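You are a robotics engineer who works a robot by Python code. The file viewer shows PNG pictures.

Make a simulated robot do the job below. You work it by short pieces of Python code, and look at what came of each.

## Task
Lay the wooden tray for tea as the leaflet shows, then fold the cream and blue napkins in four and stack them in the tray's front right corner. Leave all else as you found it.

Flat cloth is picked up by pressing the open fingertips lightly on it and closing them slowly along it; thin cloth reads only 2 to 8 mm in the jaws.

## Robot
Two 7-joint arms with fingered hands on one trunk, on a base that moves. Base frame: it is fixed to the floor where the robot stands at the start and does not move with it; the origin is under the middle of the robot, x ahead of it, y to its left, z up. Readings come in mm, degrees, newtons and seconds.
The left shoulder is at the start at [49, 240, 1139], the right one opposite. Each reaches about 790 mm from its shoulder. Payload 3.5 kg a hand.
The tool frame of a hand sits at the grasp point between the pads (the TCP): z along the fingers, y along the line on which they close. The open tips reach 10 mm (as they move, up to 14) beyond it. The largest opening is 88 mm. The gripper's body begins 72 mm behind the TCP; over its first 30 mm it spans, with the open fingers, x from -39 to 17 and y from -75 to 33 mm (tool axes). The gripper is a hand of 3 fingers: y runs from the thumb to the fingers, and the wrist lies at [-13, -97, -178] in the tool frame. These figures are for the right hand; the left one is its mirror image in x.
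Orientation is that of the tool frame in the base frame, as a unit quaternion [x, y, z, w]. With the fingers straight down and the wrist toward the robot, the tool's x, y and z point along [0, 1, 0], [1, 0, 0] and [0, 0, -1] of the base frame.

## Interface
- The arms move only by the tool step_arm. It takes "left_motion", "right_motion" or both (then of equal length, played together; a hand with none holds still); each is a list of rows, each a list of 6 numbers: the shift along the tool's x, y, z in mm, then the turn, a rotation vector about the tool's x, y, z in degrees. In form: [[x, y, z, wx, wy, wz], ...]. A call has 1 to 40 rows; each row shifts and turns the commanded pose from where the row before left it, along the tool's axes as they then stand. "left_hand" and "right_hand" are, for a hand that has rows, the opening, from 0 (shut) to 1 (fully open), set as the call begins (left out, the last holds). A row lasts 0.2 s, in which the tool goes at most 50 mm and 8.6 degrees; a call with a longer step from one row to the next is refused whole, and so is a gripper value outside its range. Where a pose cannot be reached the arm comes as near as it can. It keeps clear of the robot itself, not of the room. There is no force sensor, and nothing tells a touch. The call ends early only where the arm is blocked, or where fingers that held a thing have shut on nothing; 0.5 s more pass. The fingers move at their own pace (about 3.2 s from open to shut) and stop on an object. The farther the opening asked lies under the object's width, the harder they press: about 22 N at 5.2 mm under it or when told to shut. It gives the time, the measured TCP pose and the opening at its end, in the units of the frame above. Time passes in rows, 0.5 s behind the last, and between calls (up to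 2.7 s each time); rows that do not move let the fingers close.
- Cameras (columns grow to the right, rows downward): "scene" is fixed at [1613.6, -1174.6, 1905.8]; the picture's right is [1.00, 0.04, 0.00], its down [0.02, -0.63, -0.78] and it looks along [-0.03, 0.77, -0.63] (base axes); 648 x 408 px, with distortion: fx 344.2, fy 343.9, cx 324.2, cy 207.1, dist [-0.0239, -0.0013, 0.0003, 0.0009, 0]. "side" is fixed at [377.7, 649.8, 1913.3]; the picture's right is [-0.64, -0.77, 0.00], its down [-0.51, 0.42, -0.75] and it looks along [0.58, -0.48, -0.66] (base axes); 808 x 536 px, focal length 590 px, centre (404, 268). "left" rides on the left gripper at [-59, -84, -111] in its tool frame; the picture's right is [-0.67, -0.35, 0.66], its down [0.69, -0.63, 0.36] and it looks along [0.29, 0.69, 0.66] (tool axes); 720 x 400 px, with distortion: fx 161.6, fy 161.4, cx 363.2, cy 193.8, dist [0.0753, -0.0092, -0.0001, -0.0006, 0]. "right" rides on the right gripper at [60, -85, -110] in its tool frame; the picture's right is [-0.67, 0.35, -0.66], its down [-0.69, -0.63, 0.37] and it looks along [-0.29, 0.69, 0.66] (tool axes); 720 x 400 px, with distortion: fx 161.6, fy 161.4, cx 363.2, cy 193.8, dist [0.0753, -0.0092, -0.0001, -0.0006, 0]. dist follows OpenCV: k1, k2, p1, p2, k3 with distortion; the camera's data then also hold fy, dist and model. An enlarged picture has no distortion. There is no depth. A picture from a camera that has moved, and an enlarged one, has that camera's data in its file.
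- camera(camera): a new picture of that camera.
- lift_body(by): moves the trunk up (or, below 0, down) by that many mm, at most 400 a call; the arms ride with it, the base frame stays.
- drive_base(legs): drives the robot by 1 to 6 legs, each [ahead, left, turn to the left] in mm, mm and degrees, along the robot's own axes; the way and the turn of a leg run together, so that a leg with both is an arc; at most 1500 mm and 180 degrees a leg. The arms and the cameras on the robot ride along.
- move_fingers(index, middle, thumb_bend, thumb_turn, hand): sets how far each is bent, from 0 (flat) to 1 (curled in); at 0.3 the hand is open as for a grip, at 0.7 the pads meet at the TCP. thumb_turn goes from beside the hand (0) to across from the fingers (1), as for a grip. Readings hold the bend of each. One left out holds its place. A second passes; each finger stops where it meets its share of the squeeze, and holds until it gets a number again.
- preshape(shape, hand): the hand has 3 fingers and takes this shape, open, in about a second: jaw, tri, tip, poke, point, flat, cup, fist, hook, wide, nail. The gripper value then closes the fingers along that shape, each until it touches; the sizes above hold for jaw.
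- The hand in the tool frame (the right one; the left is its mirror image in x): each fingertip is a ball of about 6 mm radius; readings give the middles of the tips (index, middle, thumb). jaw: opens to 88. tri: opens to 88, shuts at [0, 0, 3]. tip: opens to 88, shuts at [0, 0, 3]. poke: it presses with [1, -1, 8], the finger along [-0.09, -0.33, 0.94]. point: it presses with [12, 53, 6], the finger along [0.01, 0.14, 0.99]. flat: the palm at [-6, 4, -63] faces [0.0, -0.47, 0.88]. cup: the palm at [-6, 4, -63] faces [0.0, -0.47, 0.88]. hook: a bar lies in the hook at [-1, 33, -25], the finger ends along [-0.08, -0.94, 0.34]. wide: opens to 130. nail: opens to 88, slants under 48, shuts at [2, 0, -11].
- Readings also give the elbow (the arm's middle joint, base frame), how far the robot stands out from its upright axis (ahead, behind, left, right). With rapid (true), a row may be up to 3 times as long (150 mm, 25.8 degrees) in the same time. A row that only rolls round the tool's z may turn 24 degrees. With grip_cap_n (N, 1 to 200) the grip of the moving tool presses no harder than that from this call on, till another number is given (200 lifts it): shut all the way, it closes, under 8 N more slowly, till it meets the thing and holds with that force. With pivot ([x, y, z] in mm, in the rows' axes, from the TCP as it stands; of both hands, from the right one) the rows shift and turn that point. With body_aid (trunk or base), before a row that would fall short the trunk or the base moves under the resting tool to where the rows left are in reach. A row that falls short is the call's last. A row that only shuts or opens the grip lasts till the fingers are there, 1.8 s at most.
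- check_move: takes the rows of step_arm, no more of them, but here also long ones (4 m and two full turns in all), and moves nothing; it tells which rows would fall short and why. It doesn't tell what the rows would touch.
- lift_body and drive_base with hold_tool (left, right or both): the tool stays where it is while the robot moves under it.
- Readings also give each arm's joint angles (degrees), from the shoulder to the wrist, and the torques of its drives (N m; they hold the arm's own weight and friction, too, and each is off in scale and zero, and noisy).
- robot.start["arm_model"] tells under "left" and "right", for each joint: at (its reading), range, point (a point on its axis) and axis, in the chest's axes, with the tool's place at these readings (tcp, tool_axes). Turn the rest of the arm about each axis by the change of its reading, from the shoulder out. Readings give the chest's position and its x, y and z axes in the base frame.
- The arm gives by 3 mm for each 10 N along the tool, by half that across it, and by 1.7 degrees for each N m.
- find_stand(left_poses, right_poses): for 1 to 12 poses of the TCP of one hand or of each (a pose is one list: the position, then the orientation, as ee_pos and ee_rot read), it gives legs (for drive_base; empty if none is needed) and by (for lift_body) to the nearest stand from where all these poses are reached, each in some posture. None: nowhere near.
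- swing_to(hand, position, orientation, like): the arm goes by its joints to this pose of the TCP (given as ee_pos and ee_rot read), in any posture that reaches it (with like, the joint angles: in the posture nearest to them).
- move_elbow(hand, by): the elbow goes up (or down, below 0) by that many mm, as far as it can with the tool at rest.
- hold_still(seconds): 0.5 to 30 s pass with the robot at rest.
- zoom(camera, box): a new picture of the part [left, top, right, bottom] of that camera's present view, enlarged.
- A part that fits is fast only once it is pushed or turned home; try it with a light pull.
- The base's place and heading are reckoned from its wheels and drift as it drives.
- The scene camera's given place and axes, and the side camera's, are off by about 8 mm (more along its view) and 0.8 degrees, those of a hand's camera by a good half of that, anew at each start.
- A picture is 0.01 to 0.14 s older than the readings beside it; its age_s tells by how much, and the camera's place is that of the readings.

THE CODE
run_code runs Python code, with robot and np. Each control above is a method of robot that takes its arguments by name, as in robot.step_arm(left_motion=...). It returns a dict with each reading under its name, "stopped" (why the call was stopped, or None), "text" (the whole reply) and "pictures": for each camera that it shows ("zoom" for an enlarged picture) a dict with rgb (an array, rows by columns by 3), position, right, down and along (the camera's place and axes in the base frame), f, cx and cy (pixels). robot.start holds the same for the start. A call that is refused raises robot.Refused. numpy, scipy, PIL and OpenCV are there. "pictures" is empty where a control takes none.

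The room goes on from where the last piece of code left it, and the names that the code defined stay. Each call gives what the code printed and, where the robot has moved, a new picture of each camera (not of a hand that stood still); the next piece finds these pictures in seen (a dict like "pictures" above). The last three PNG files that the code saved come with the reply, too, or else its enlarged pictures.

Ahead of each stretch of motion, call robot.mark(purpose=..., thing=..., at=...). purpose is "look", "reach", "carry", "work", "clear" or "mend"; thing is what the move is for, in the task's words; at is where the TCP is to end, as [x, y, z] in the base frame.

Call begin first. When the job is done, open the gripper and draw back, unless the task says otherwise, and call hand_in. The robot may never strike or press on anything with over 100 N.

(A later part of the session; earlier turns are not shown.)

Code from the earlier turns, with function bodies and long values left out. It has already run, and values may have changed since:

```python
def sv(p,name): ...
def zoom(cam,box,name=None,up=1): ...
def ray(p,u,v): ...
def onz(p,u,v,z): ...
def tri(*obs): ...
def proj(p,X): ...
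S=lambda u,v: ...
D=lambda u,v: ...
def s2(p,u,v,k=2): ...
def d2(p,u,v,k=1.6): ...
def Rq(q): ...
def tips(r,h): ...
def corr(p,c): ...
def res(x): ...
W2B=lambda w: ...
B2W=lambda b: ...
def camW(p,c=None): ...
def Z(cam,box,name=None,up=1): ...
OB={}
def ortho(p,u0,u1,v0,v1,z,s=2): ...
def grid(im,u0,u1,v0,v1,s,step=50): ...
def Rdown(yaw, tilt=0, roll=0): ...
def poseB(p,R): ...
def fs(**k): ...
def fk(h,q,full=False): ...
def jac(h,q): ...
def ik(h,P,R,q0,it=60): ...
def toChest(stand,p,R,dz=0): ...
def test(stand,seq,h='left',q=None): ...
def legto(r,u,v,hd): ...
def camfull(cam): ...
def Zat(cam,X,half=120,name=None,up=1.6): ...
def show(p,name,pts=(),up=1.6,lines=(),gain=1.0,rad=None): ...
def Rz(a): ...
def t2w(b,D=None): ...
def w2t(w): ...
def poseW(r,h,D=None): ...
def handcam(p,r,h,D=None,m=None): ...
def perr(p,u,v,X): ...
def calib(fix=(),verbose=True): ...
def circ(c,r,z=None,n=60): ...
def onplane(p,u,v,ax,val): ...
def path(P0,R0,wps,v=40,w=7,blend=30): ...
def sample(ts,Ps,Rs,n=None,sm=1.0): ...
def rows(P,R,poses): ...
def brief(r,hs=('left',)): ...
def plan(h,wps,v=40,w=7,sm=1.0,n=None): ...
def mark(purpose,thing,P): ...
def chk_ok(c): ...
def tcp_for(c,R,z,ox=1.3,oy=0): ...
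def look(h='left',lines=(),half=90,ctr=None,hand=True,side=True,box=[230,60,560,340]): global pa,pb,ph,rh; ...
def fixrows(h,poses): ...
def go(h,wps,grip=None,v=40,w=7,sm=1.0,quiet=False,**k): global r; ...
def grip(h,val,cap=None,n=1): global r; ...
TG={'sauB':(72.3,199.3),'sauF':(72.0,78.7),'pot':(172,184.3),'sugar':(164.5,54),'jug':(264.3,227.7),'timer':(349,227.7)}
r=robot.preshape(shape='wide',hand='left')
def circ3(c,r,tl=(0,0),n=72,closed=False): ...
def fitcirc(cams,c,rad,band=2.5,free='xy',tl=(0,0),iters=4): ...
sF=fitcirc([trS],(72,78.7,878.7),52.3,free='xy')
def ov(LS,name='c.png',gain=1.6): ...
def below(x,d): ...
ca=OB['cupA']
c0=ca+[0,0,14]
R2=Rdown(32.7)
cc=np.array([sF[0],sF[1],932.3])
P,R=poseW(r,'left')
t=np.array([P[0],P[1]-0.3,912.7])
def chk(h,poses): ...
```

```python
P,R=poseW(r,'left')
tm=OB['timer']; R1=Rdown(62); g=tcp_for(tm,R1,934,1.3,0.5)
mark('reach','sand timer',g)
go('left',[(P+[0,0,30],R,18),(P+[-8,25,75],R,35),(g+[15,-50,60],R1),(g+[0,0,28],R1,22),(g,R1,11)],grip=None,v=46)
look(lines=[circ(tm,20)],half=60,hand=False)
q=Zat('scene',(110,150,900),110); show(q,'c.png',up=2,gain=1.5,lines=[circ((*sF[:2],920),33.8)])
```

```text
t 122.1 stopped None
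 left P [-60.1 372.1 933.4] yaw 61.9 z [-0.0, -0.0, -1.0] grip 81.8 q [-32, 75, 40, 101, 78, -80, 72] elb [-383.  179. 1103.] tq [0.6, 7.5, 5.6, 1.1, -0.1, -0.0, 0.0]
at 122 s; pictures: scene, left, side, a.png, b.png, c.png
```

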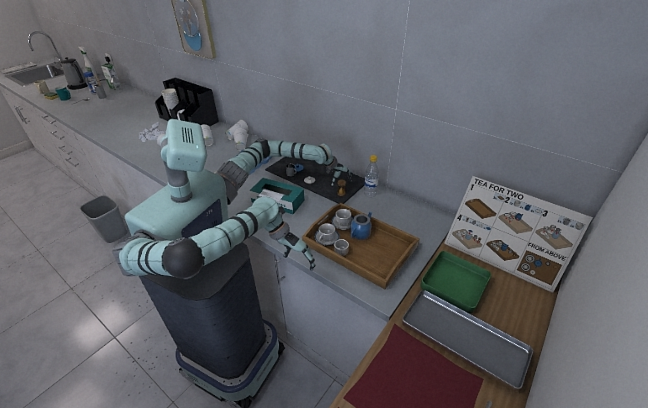

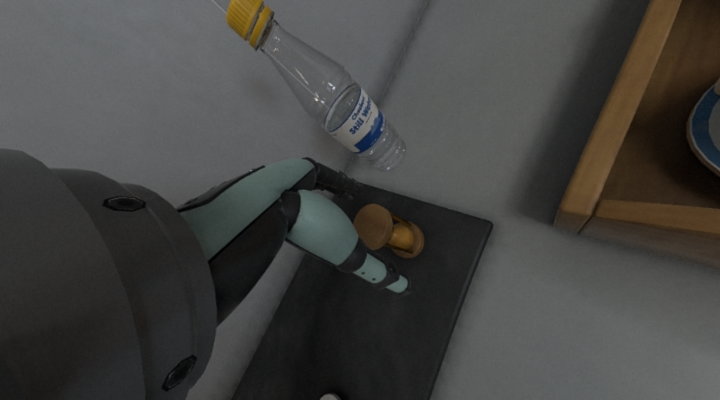

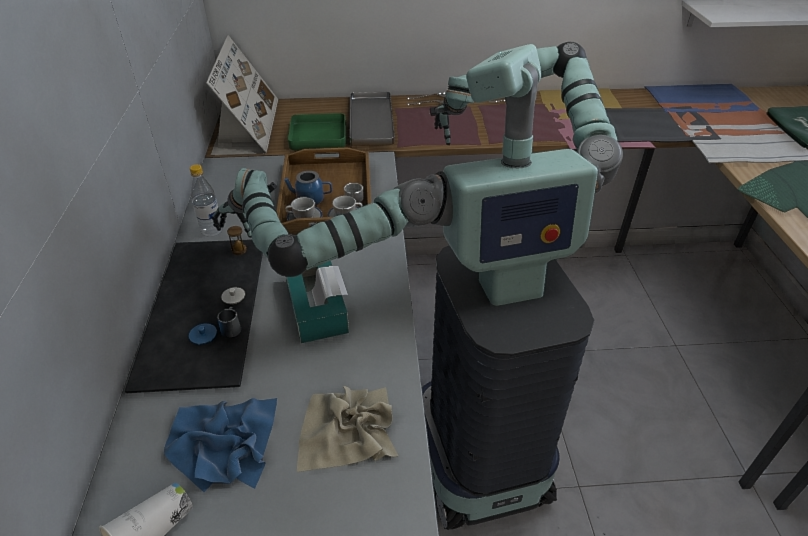

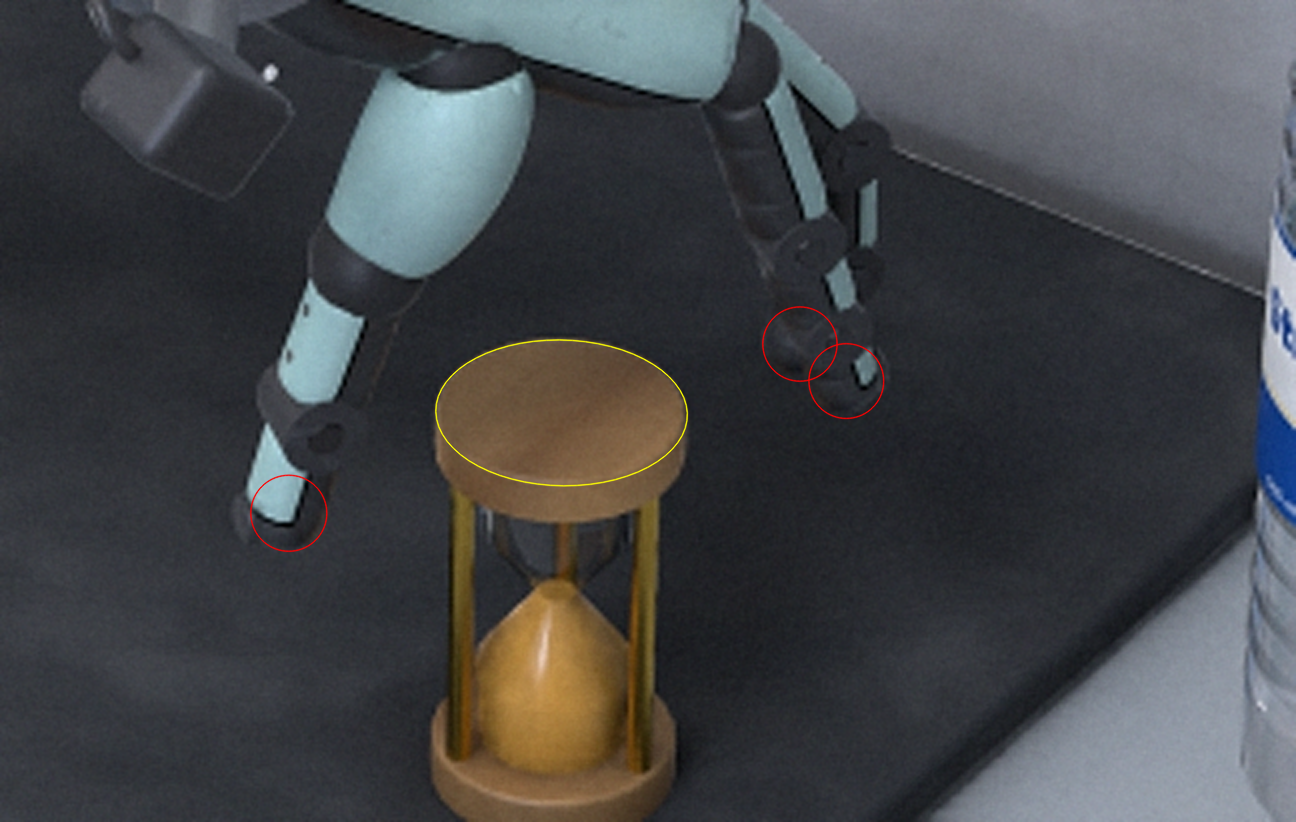

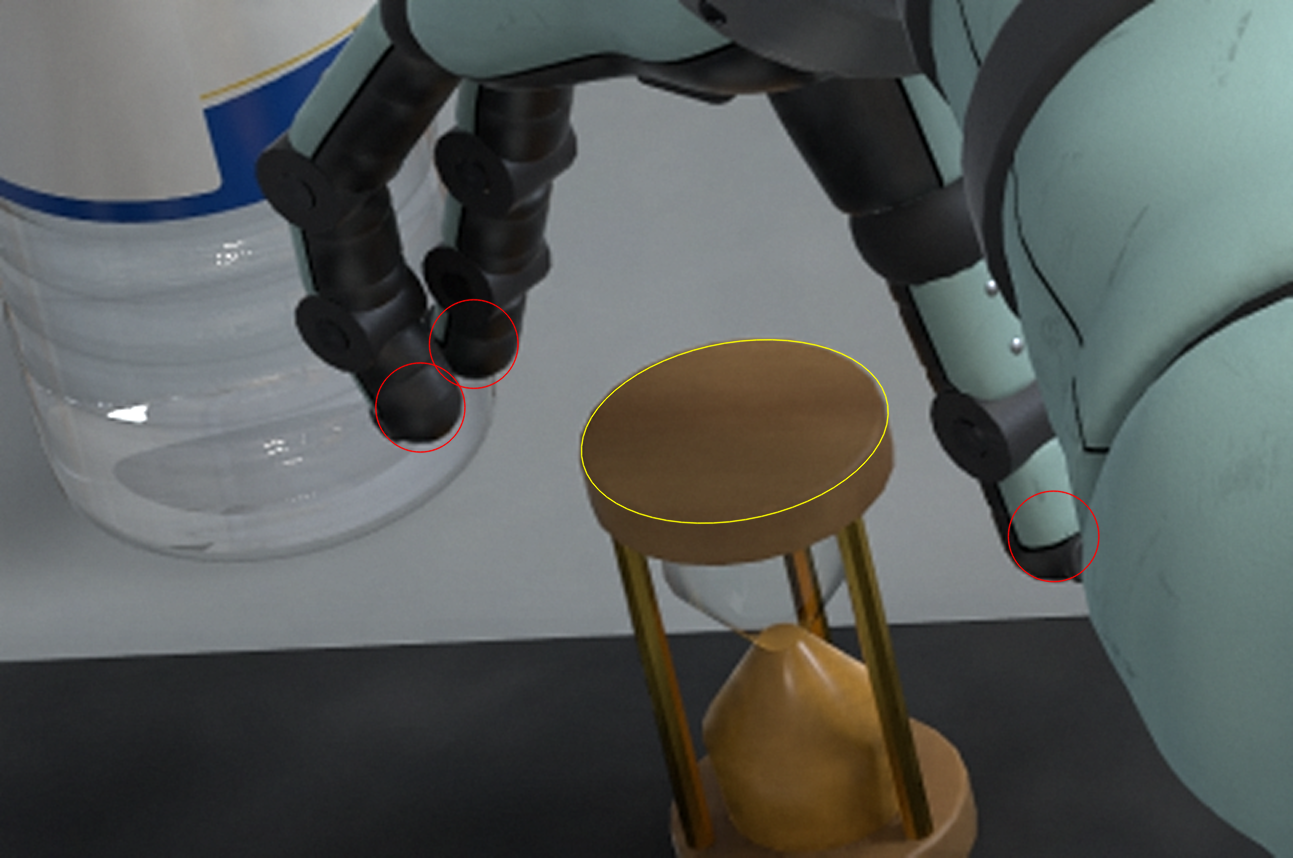

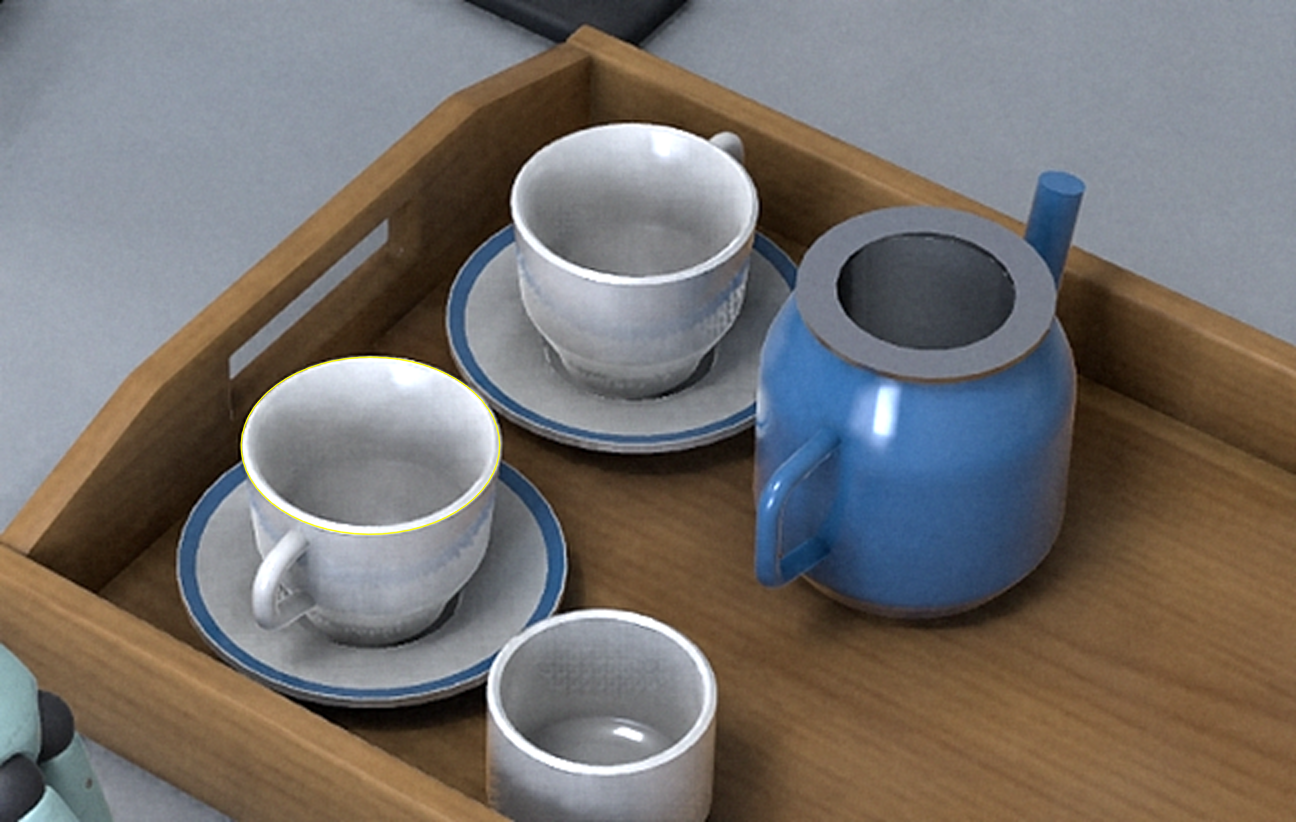

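```python
grip('left',0,cap=6)
if r['left_grip_width']>45: grip('left',0,cap=6)
P,R=poseW(r,'left')
mark('carry','sand timer',(349,228,933))
go('left',[(P+[0,0,14],R,6)]); print(r['left_fingertips'])
c0=tm+[0,0,14]
look(lines=[circ(c0,20),circ(c0,20,c0[2]-71)],half=65,ctr=c0-[0,0,25],hand=False)
```

```text
t 124.8 stopped None
 left P [-60.  372.5 933.9] yaw 61.9 z [-0.0, -0.0, -1.0] grip 32.5 q [-32, 75, 40, 101, 78, -80, 72] elb [-383.  179. 1104.] tq [0.9, 7.9, 5.1, 0.8, -0.1, 0.0, -0.0]
 tips [[-5.3, 23.2, 4.4], [10.8, 23.0, 3.0], [-0.4, -24.2, 2.7]] [0.54, 0.55, 0.55, 1.0]
t 126.1 stopped None
 left P [-59.8 372.7 947.7] yaw 61.9 z [-0.0, -0.0, -1.0] grip 32.9 q [-32, 76, 43, 101, 80, -82, 72] elb [-382.  179. 1109.] tq [0.7, 7.7, 5.5, 0.5, -0.2, 0.0, 0.0]
[[-5.1, 23.1, 2.8], [10.3, 22.3, 3.8], [-0.4, -24.2, 2.7]]
at 126 s; pictures: scene, left, side, a.png, b.png
```

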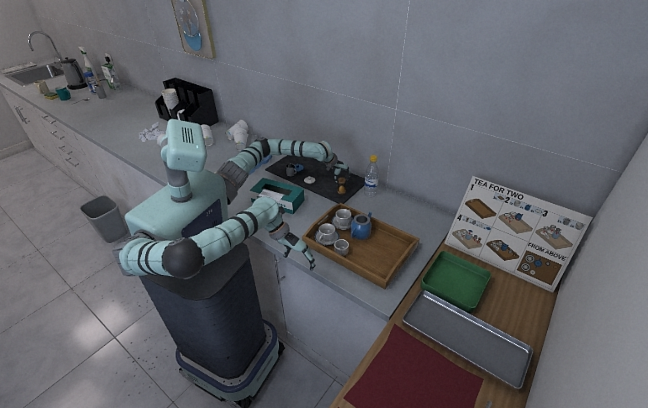

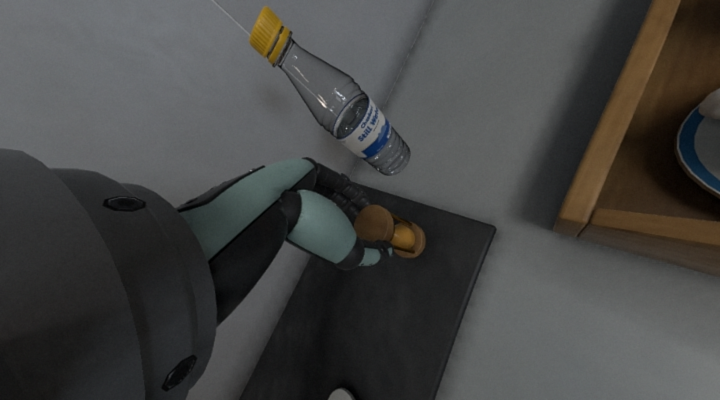

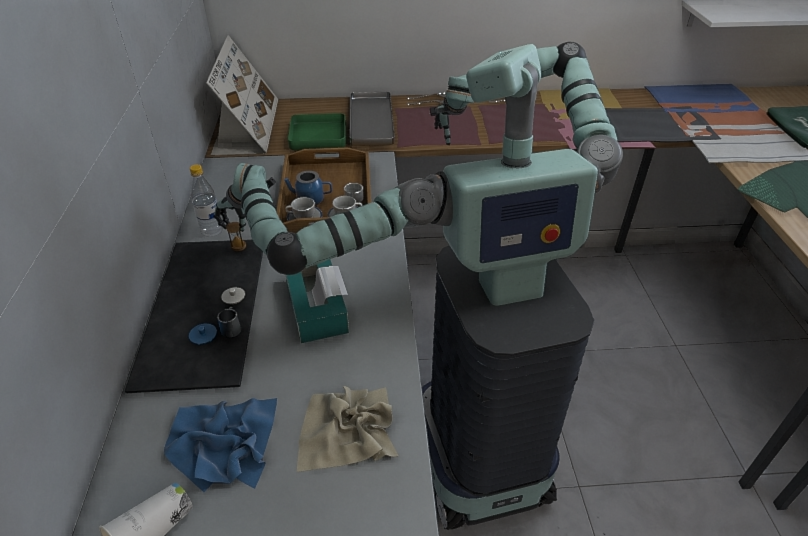

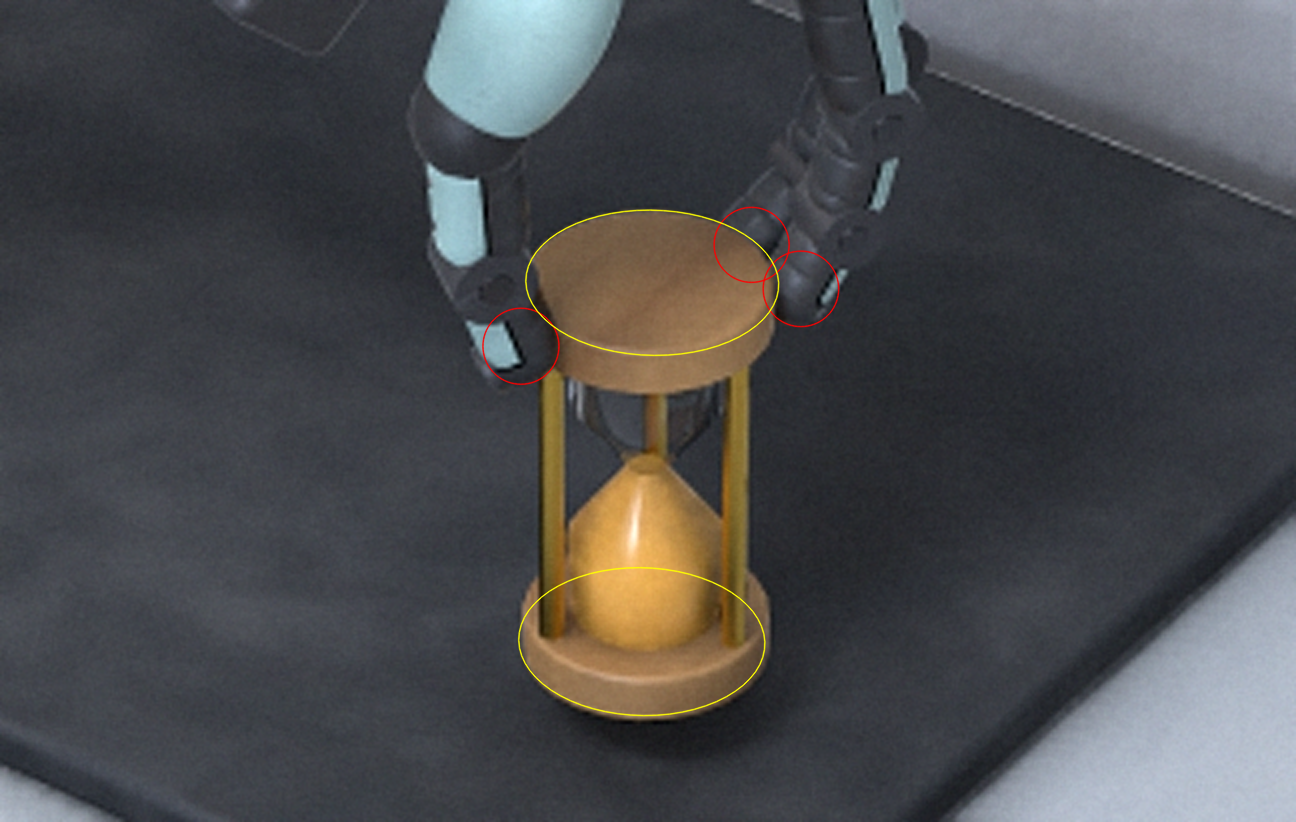

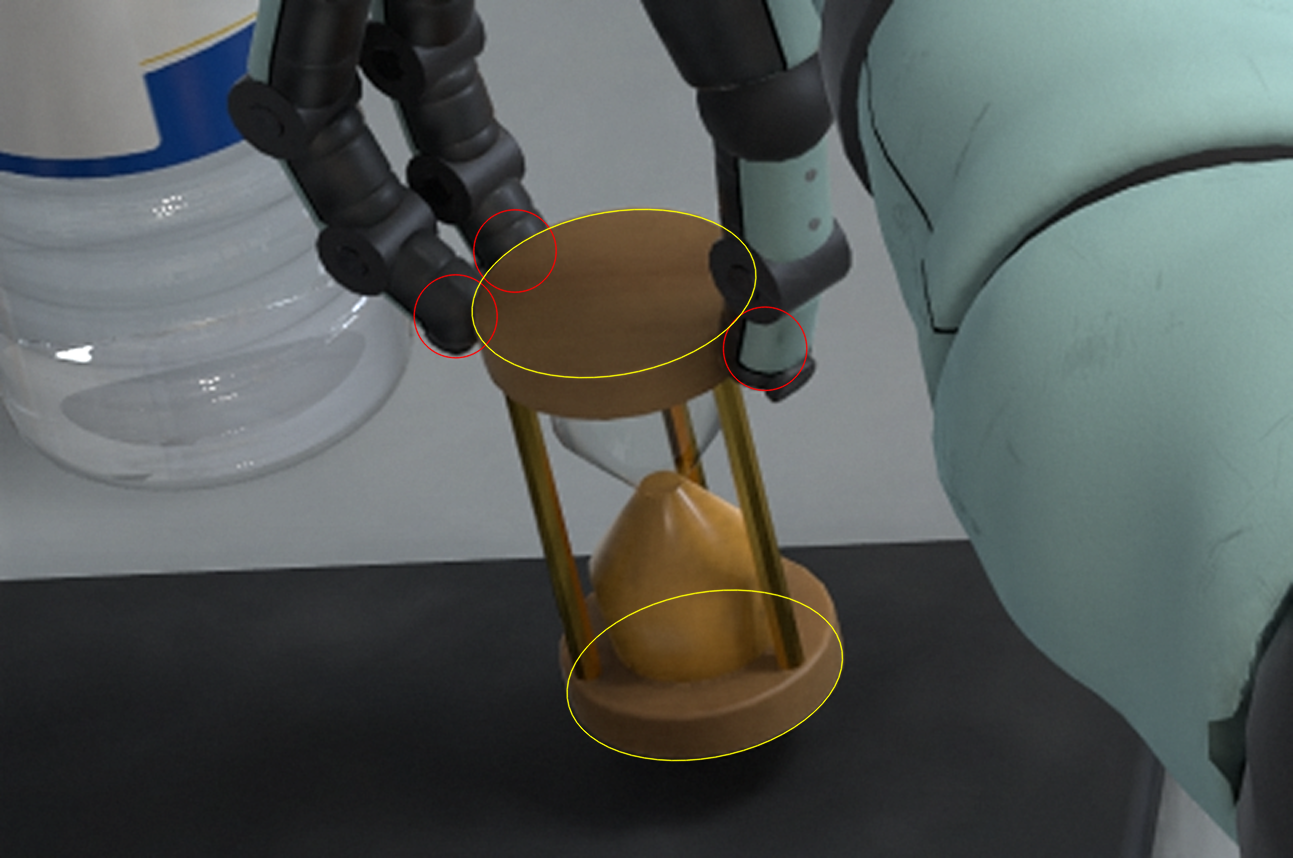

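```python
P,R=poseW(r,'left'); R2=Rdown(30)
t=tcp_for(TG['timer'],R2,932.6,1.2,0)
go('left',[(P+[0,0,30],R,18),(P+[35,-25,85],Rdown(56),30),((170,290,1040),Rdown(40)),(t+[-25,10,75],R2,32),(t+[0,0,48],R2,22),(t+[0,0,14],R2,14),(t,R2,5)],v=38,w=6)
cc=np.array([*TG['timer'],934])
look(lines=[circ(cc,20),circ(cc,20,863)],half=65,ctr=cc-[0,0,30],hand=False)
```

```text
t 131.7 stopped None
 left P [351.  226.6 932.7] yaw 30.2 z [0.0, 0.0, -1.0] grip 32.9 q [69, 47, -25, 41, 63, -75, 40] elb [ -16.  101. 1086.] tq [11.7, 6.3, 2.2, 2.4, -0.1, -0.2, -0.0]
at 132 s; pictures: scene, left, side, a.png, b.png
```

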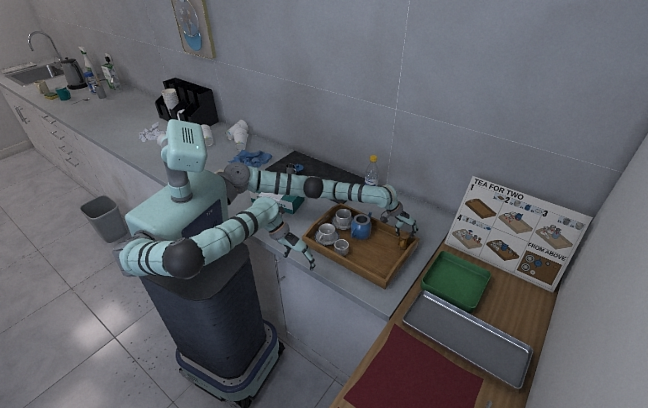

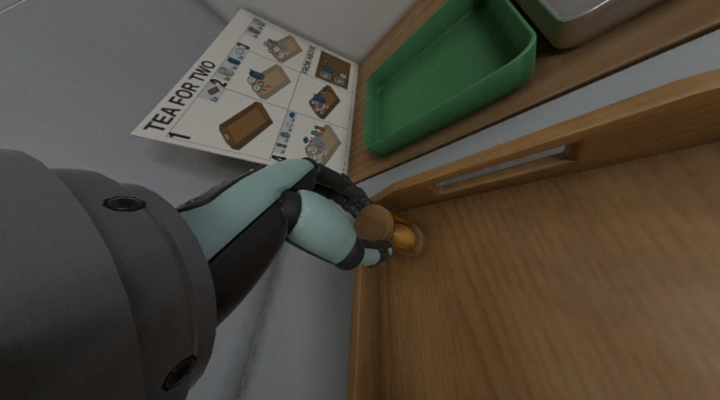

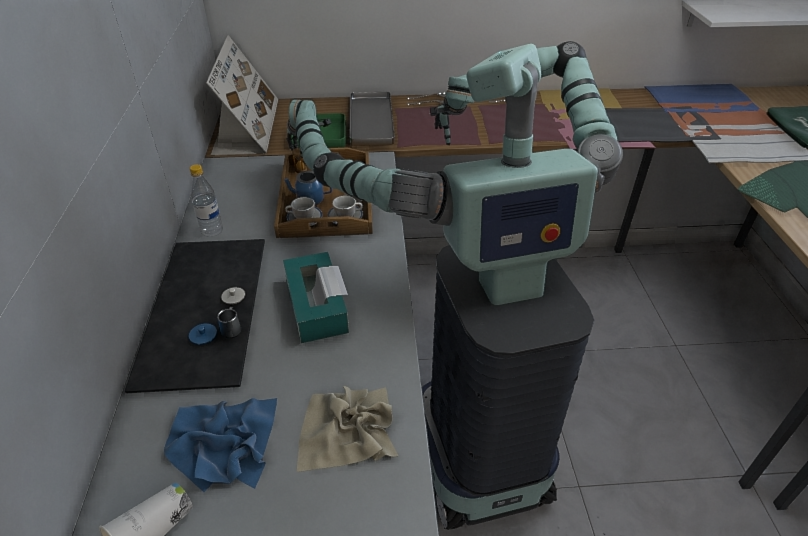

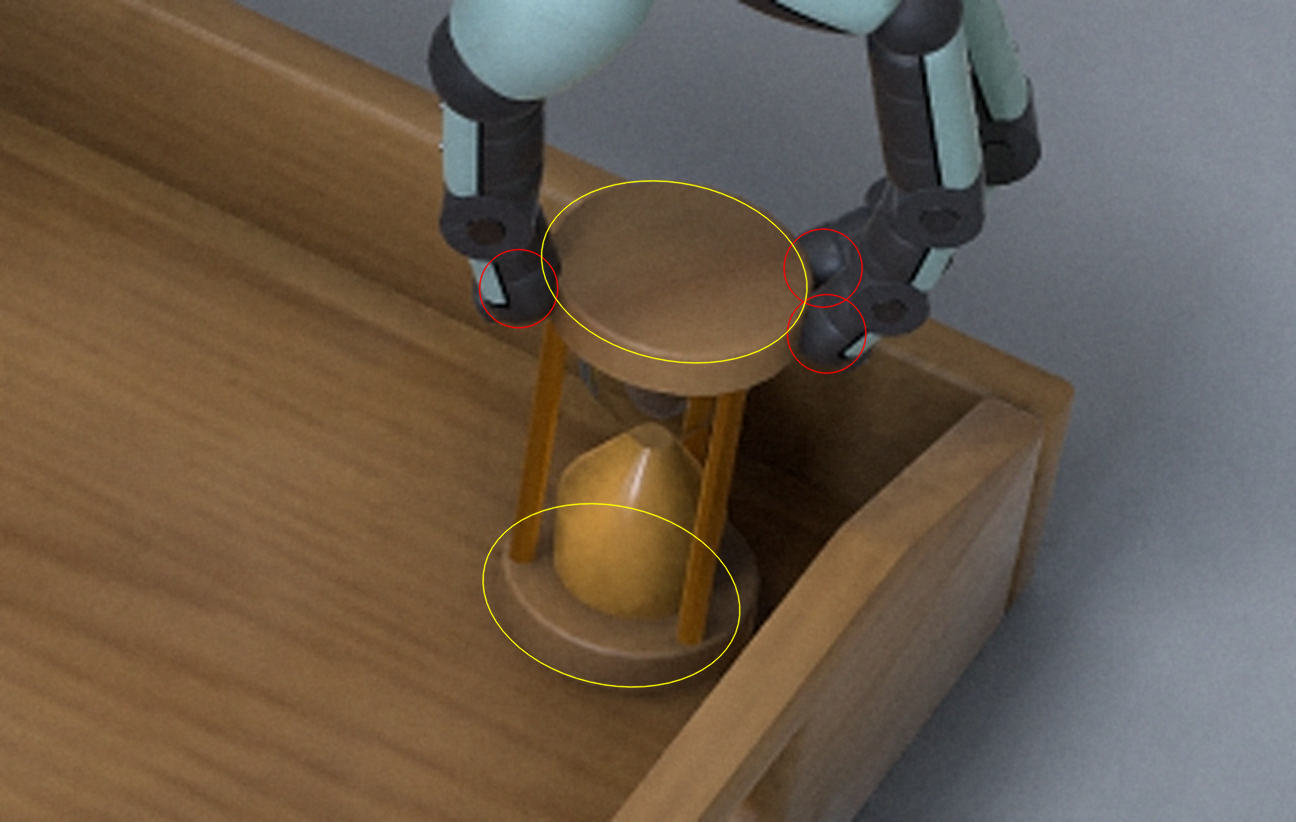

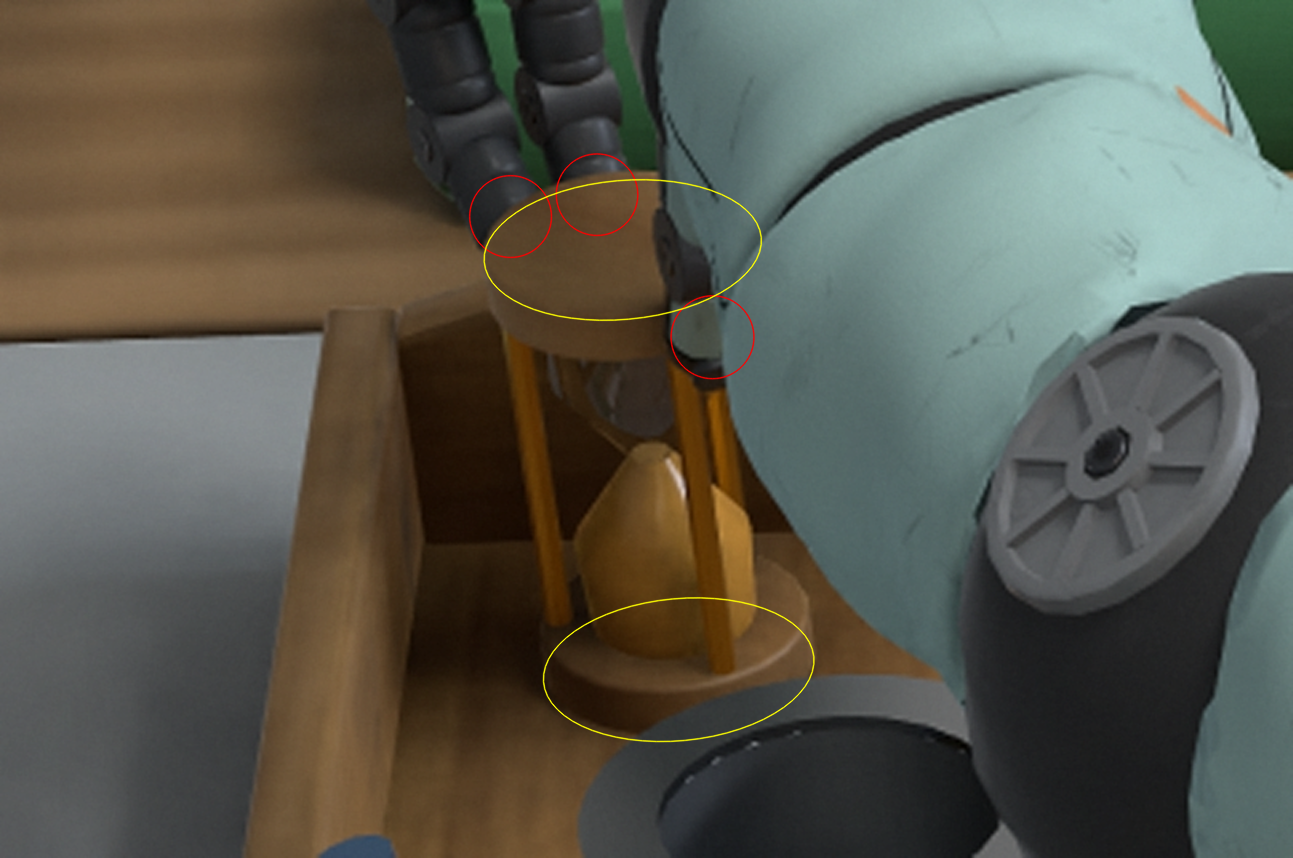

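```python
P,R=poseW(r,'left')
mark('clear','sand timer',P+[0,0,50])
grip('left',0.52)
P,R=poseW(r,'left')
jg=OB['jug']; R1=Rdown(58); g=tcp_for(jg,R1,914,1.3,1)
mark('reach','milk jug',g)
go('left',[(P+[0,0,22],R,16),(P+[-30,5,65],R,35),((50,310,1020),Rdown(48)),((-250,350,1015),R1),(g+[15,0,65],R1,35),(g+[0,0,28],R1,20),(g,R1,11)],grip=0.52,v=46)
look(lines=[circ(jg,22)],half=60,hand=False)
q=Zat('scene',(280,200,900),110); show(q,'c.png',up=2,gain=1.5,lines=[circ((*TG['timer'],934),20)])
```

```text
t 133.8 stopped None
 left P [349.9 227.  932.4] yaw 30.2 z [0.0, 0.0, -1.0] grip 68.5 q [69, 47, -25, 42, 63, -75, 40] elb [ -17.  101. 1085.] tq [12.5, 6.5, 2.8, 2.6, -0.0, 0.0, 0.1]
 tips [[-4.7, 39.4, 2.9], [9.2, 39.0, 2.9], [0.4, -40.7, 3.1]] [0.4, 0.4, 0.38, 0.98]
t 139.4 stopped None
 left P [-372.6  347.6  915.1] yaw 57.8 z [-0.0, -0.0, -1.0] grip 68.5 q [-28, 28, 90, 104, 94, -110, 18] elb [-461.   25.  947.] tq [-5.8, 7.8, 3.3, 2.9, 0.1, 0.1, 0.0]
at 139 s; pictures: scene, left, side, a.png, b.png, c.png
```

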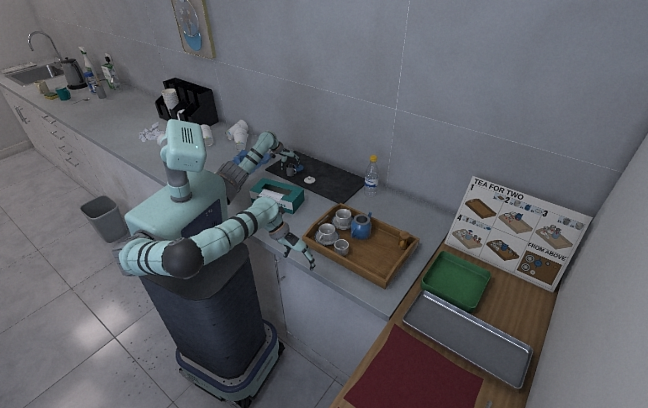

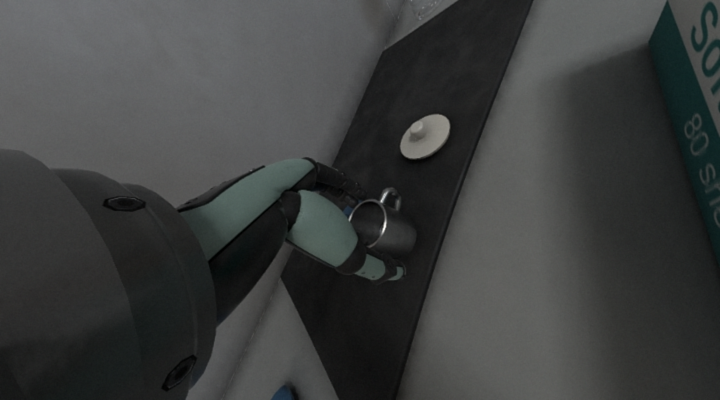

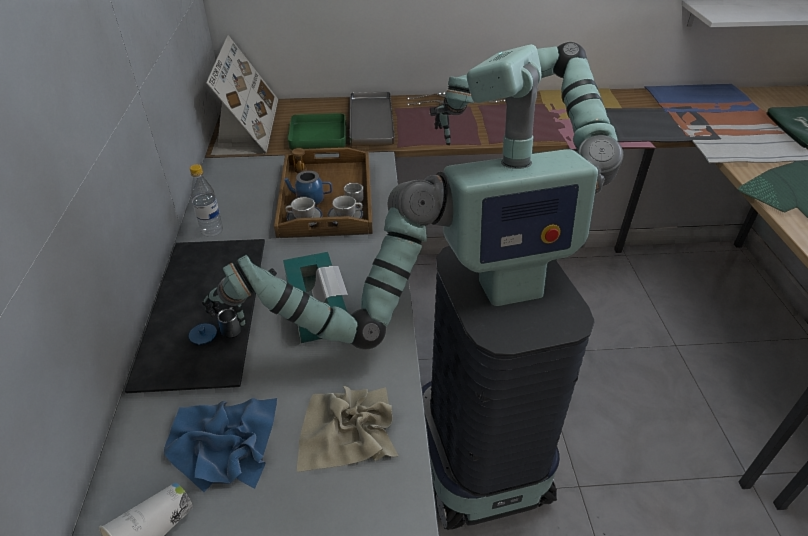

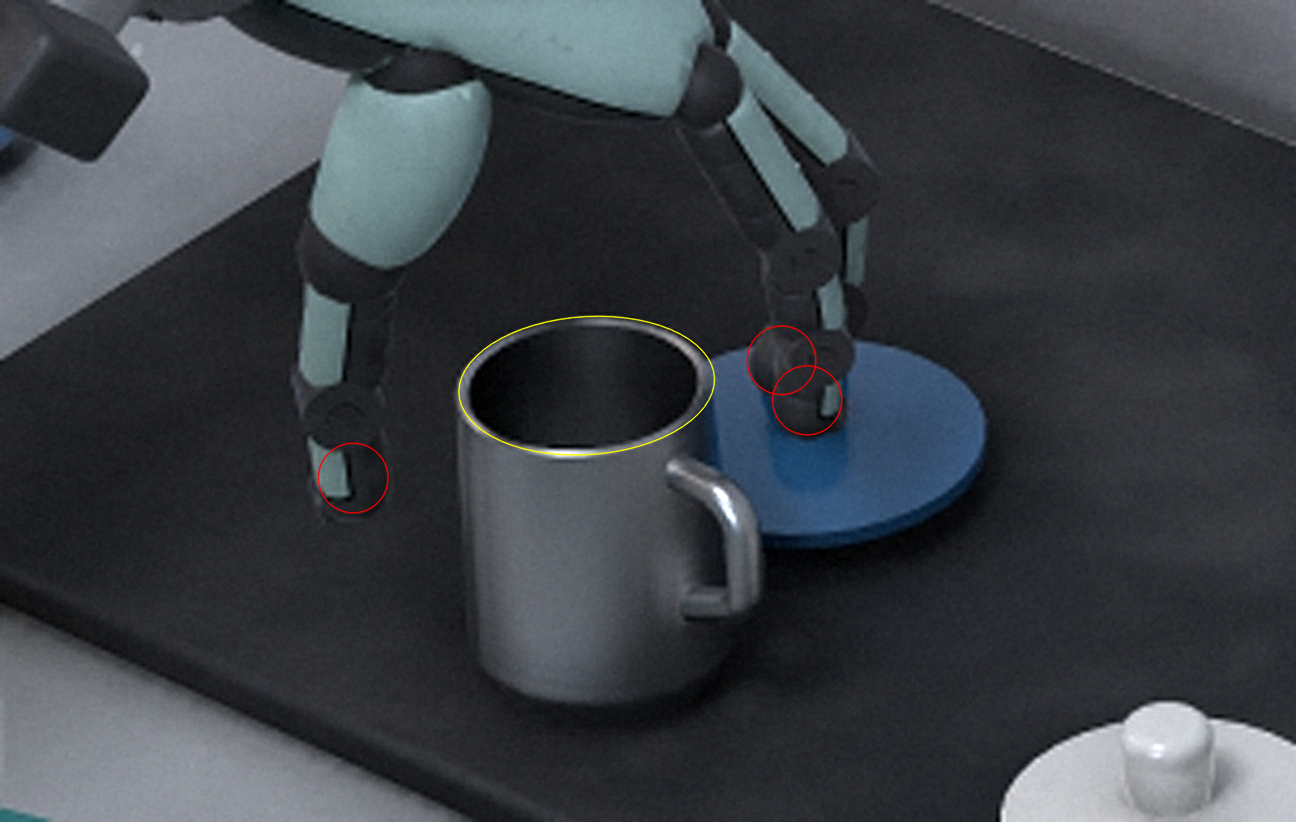

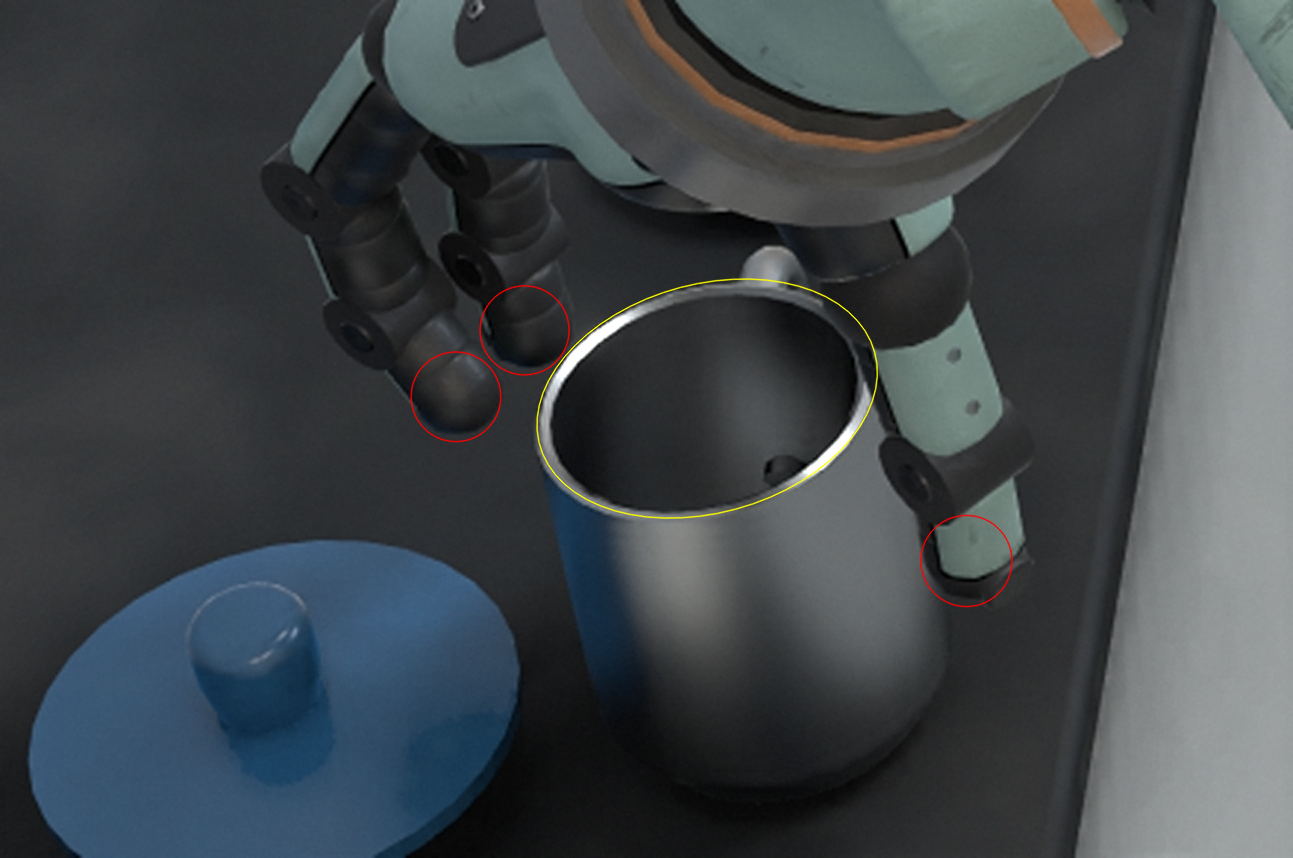

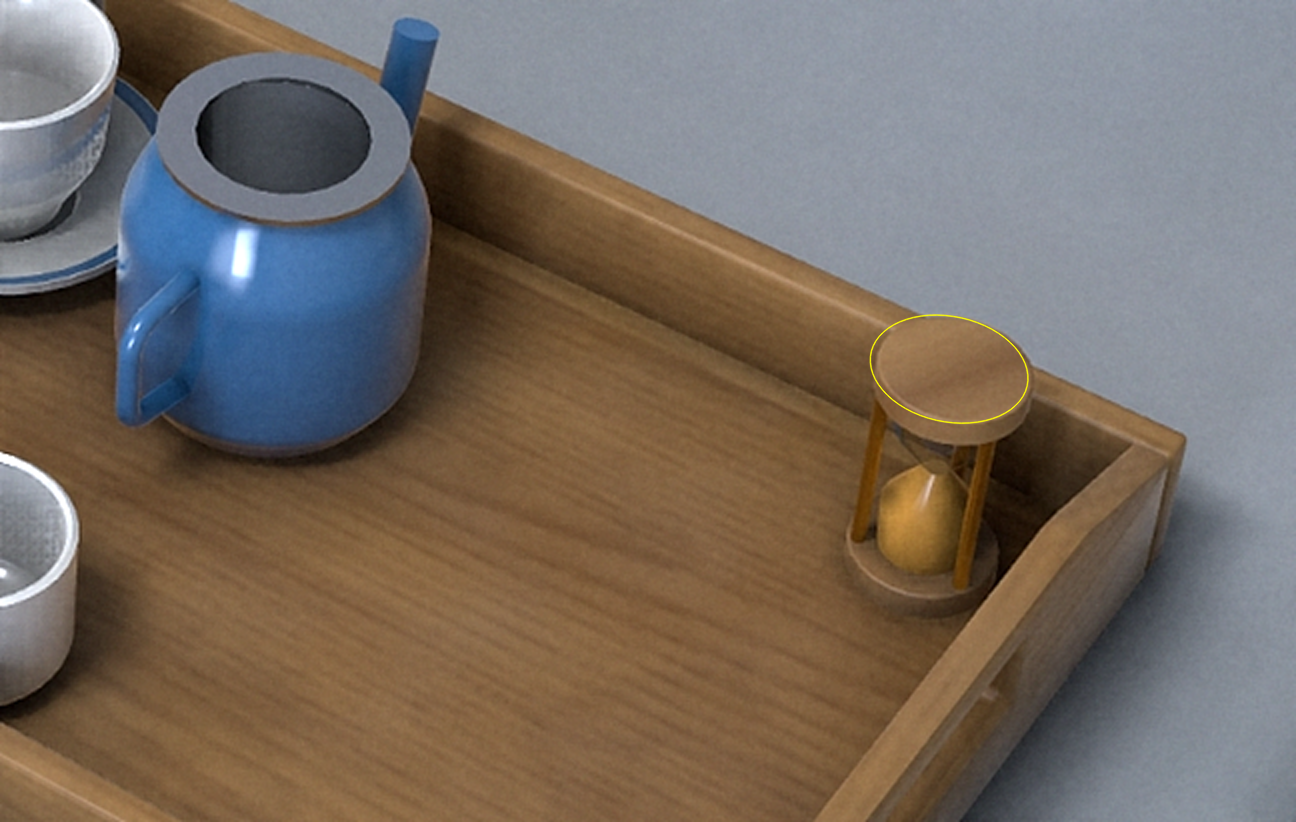

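```python
r=robot.move_elbow(hand='left',by=130); brief(r)
grip('left',0,cap=8)
P,R=poseW(r,'left')
look(lines=[circ(jg,22)],half=60,hand=False)
```

```text
t 140.7 stopped None
 left P [-372.8  347.4  914.9] yaw 58.0 z [-0.0, -0.0, -1.0] grip 68.5 q [-58, 34, 69, 104, 96, -70, 14] elb [-544.    5. 1070.] tq [-6.7, 4.7, 5.3, 1.5, 0.1, 0.1, -0.0]
t 143.3 stopped None
 left P [-371.   347.7  915. ] yaw 57.8 z [-0.0, -0.0, -1.0] grip 36.6 q [-58, 34, 69, 104, 96, -70, 15] elb [-544.    6. 1070.] tq [-6.7, 5.3, 4.6, 1.3, 0.0, 0.1, 0.0]
 tips [[-5.0, 21.5, 4.8], [9.6, 22.8, 2.7], [0.5, -28.2, 2.9]] [0.55, 0.55, 0.51, 1.0]
at 143 s; pictures: scene, left, side, a.png, b.png
```

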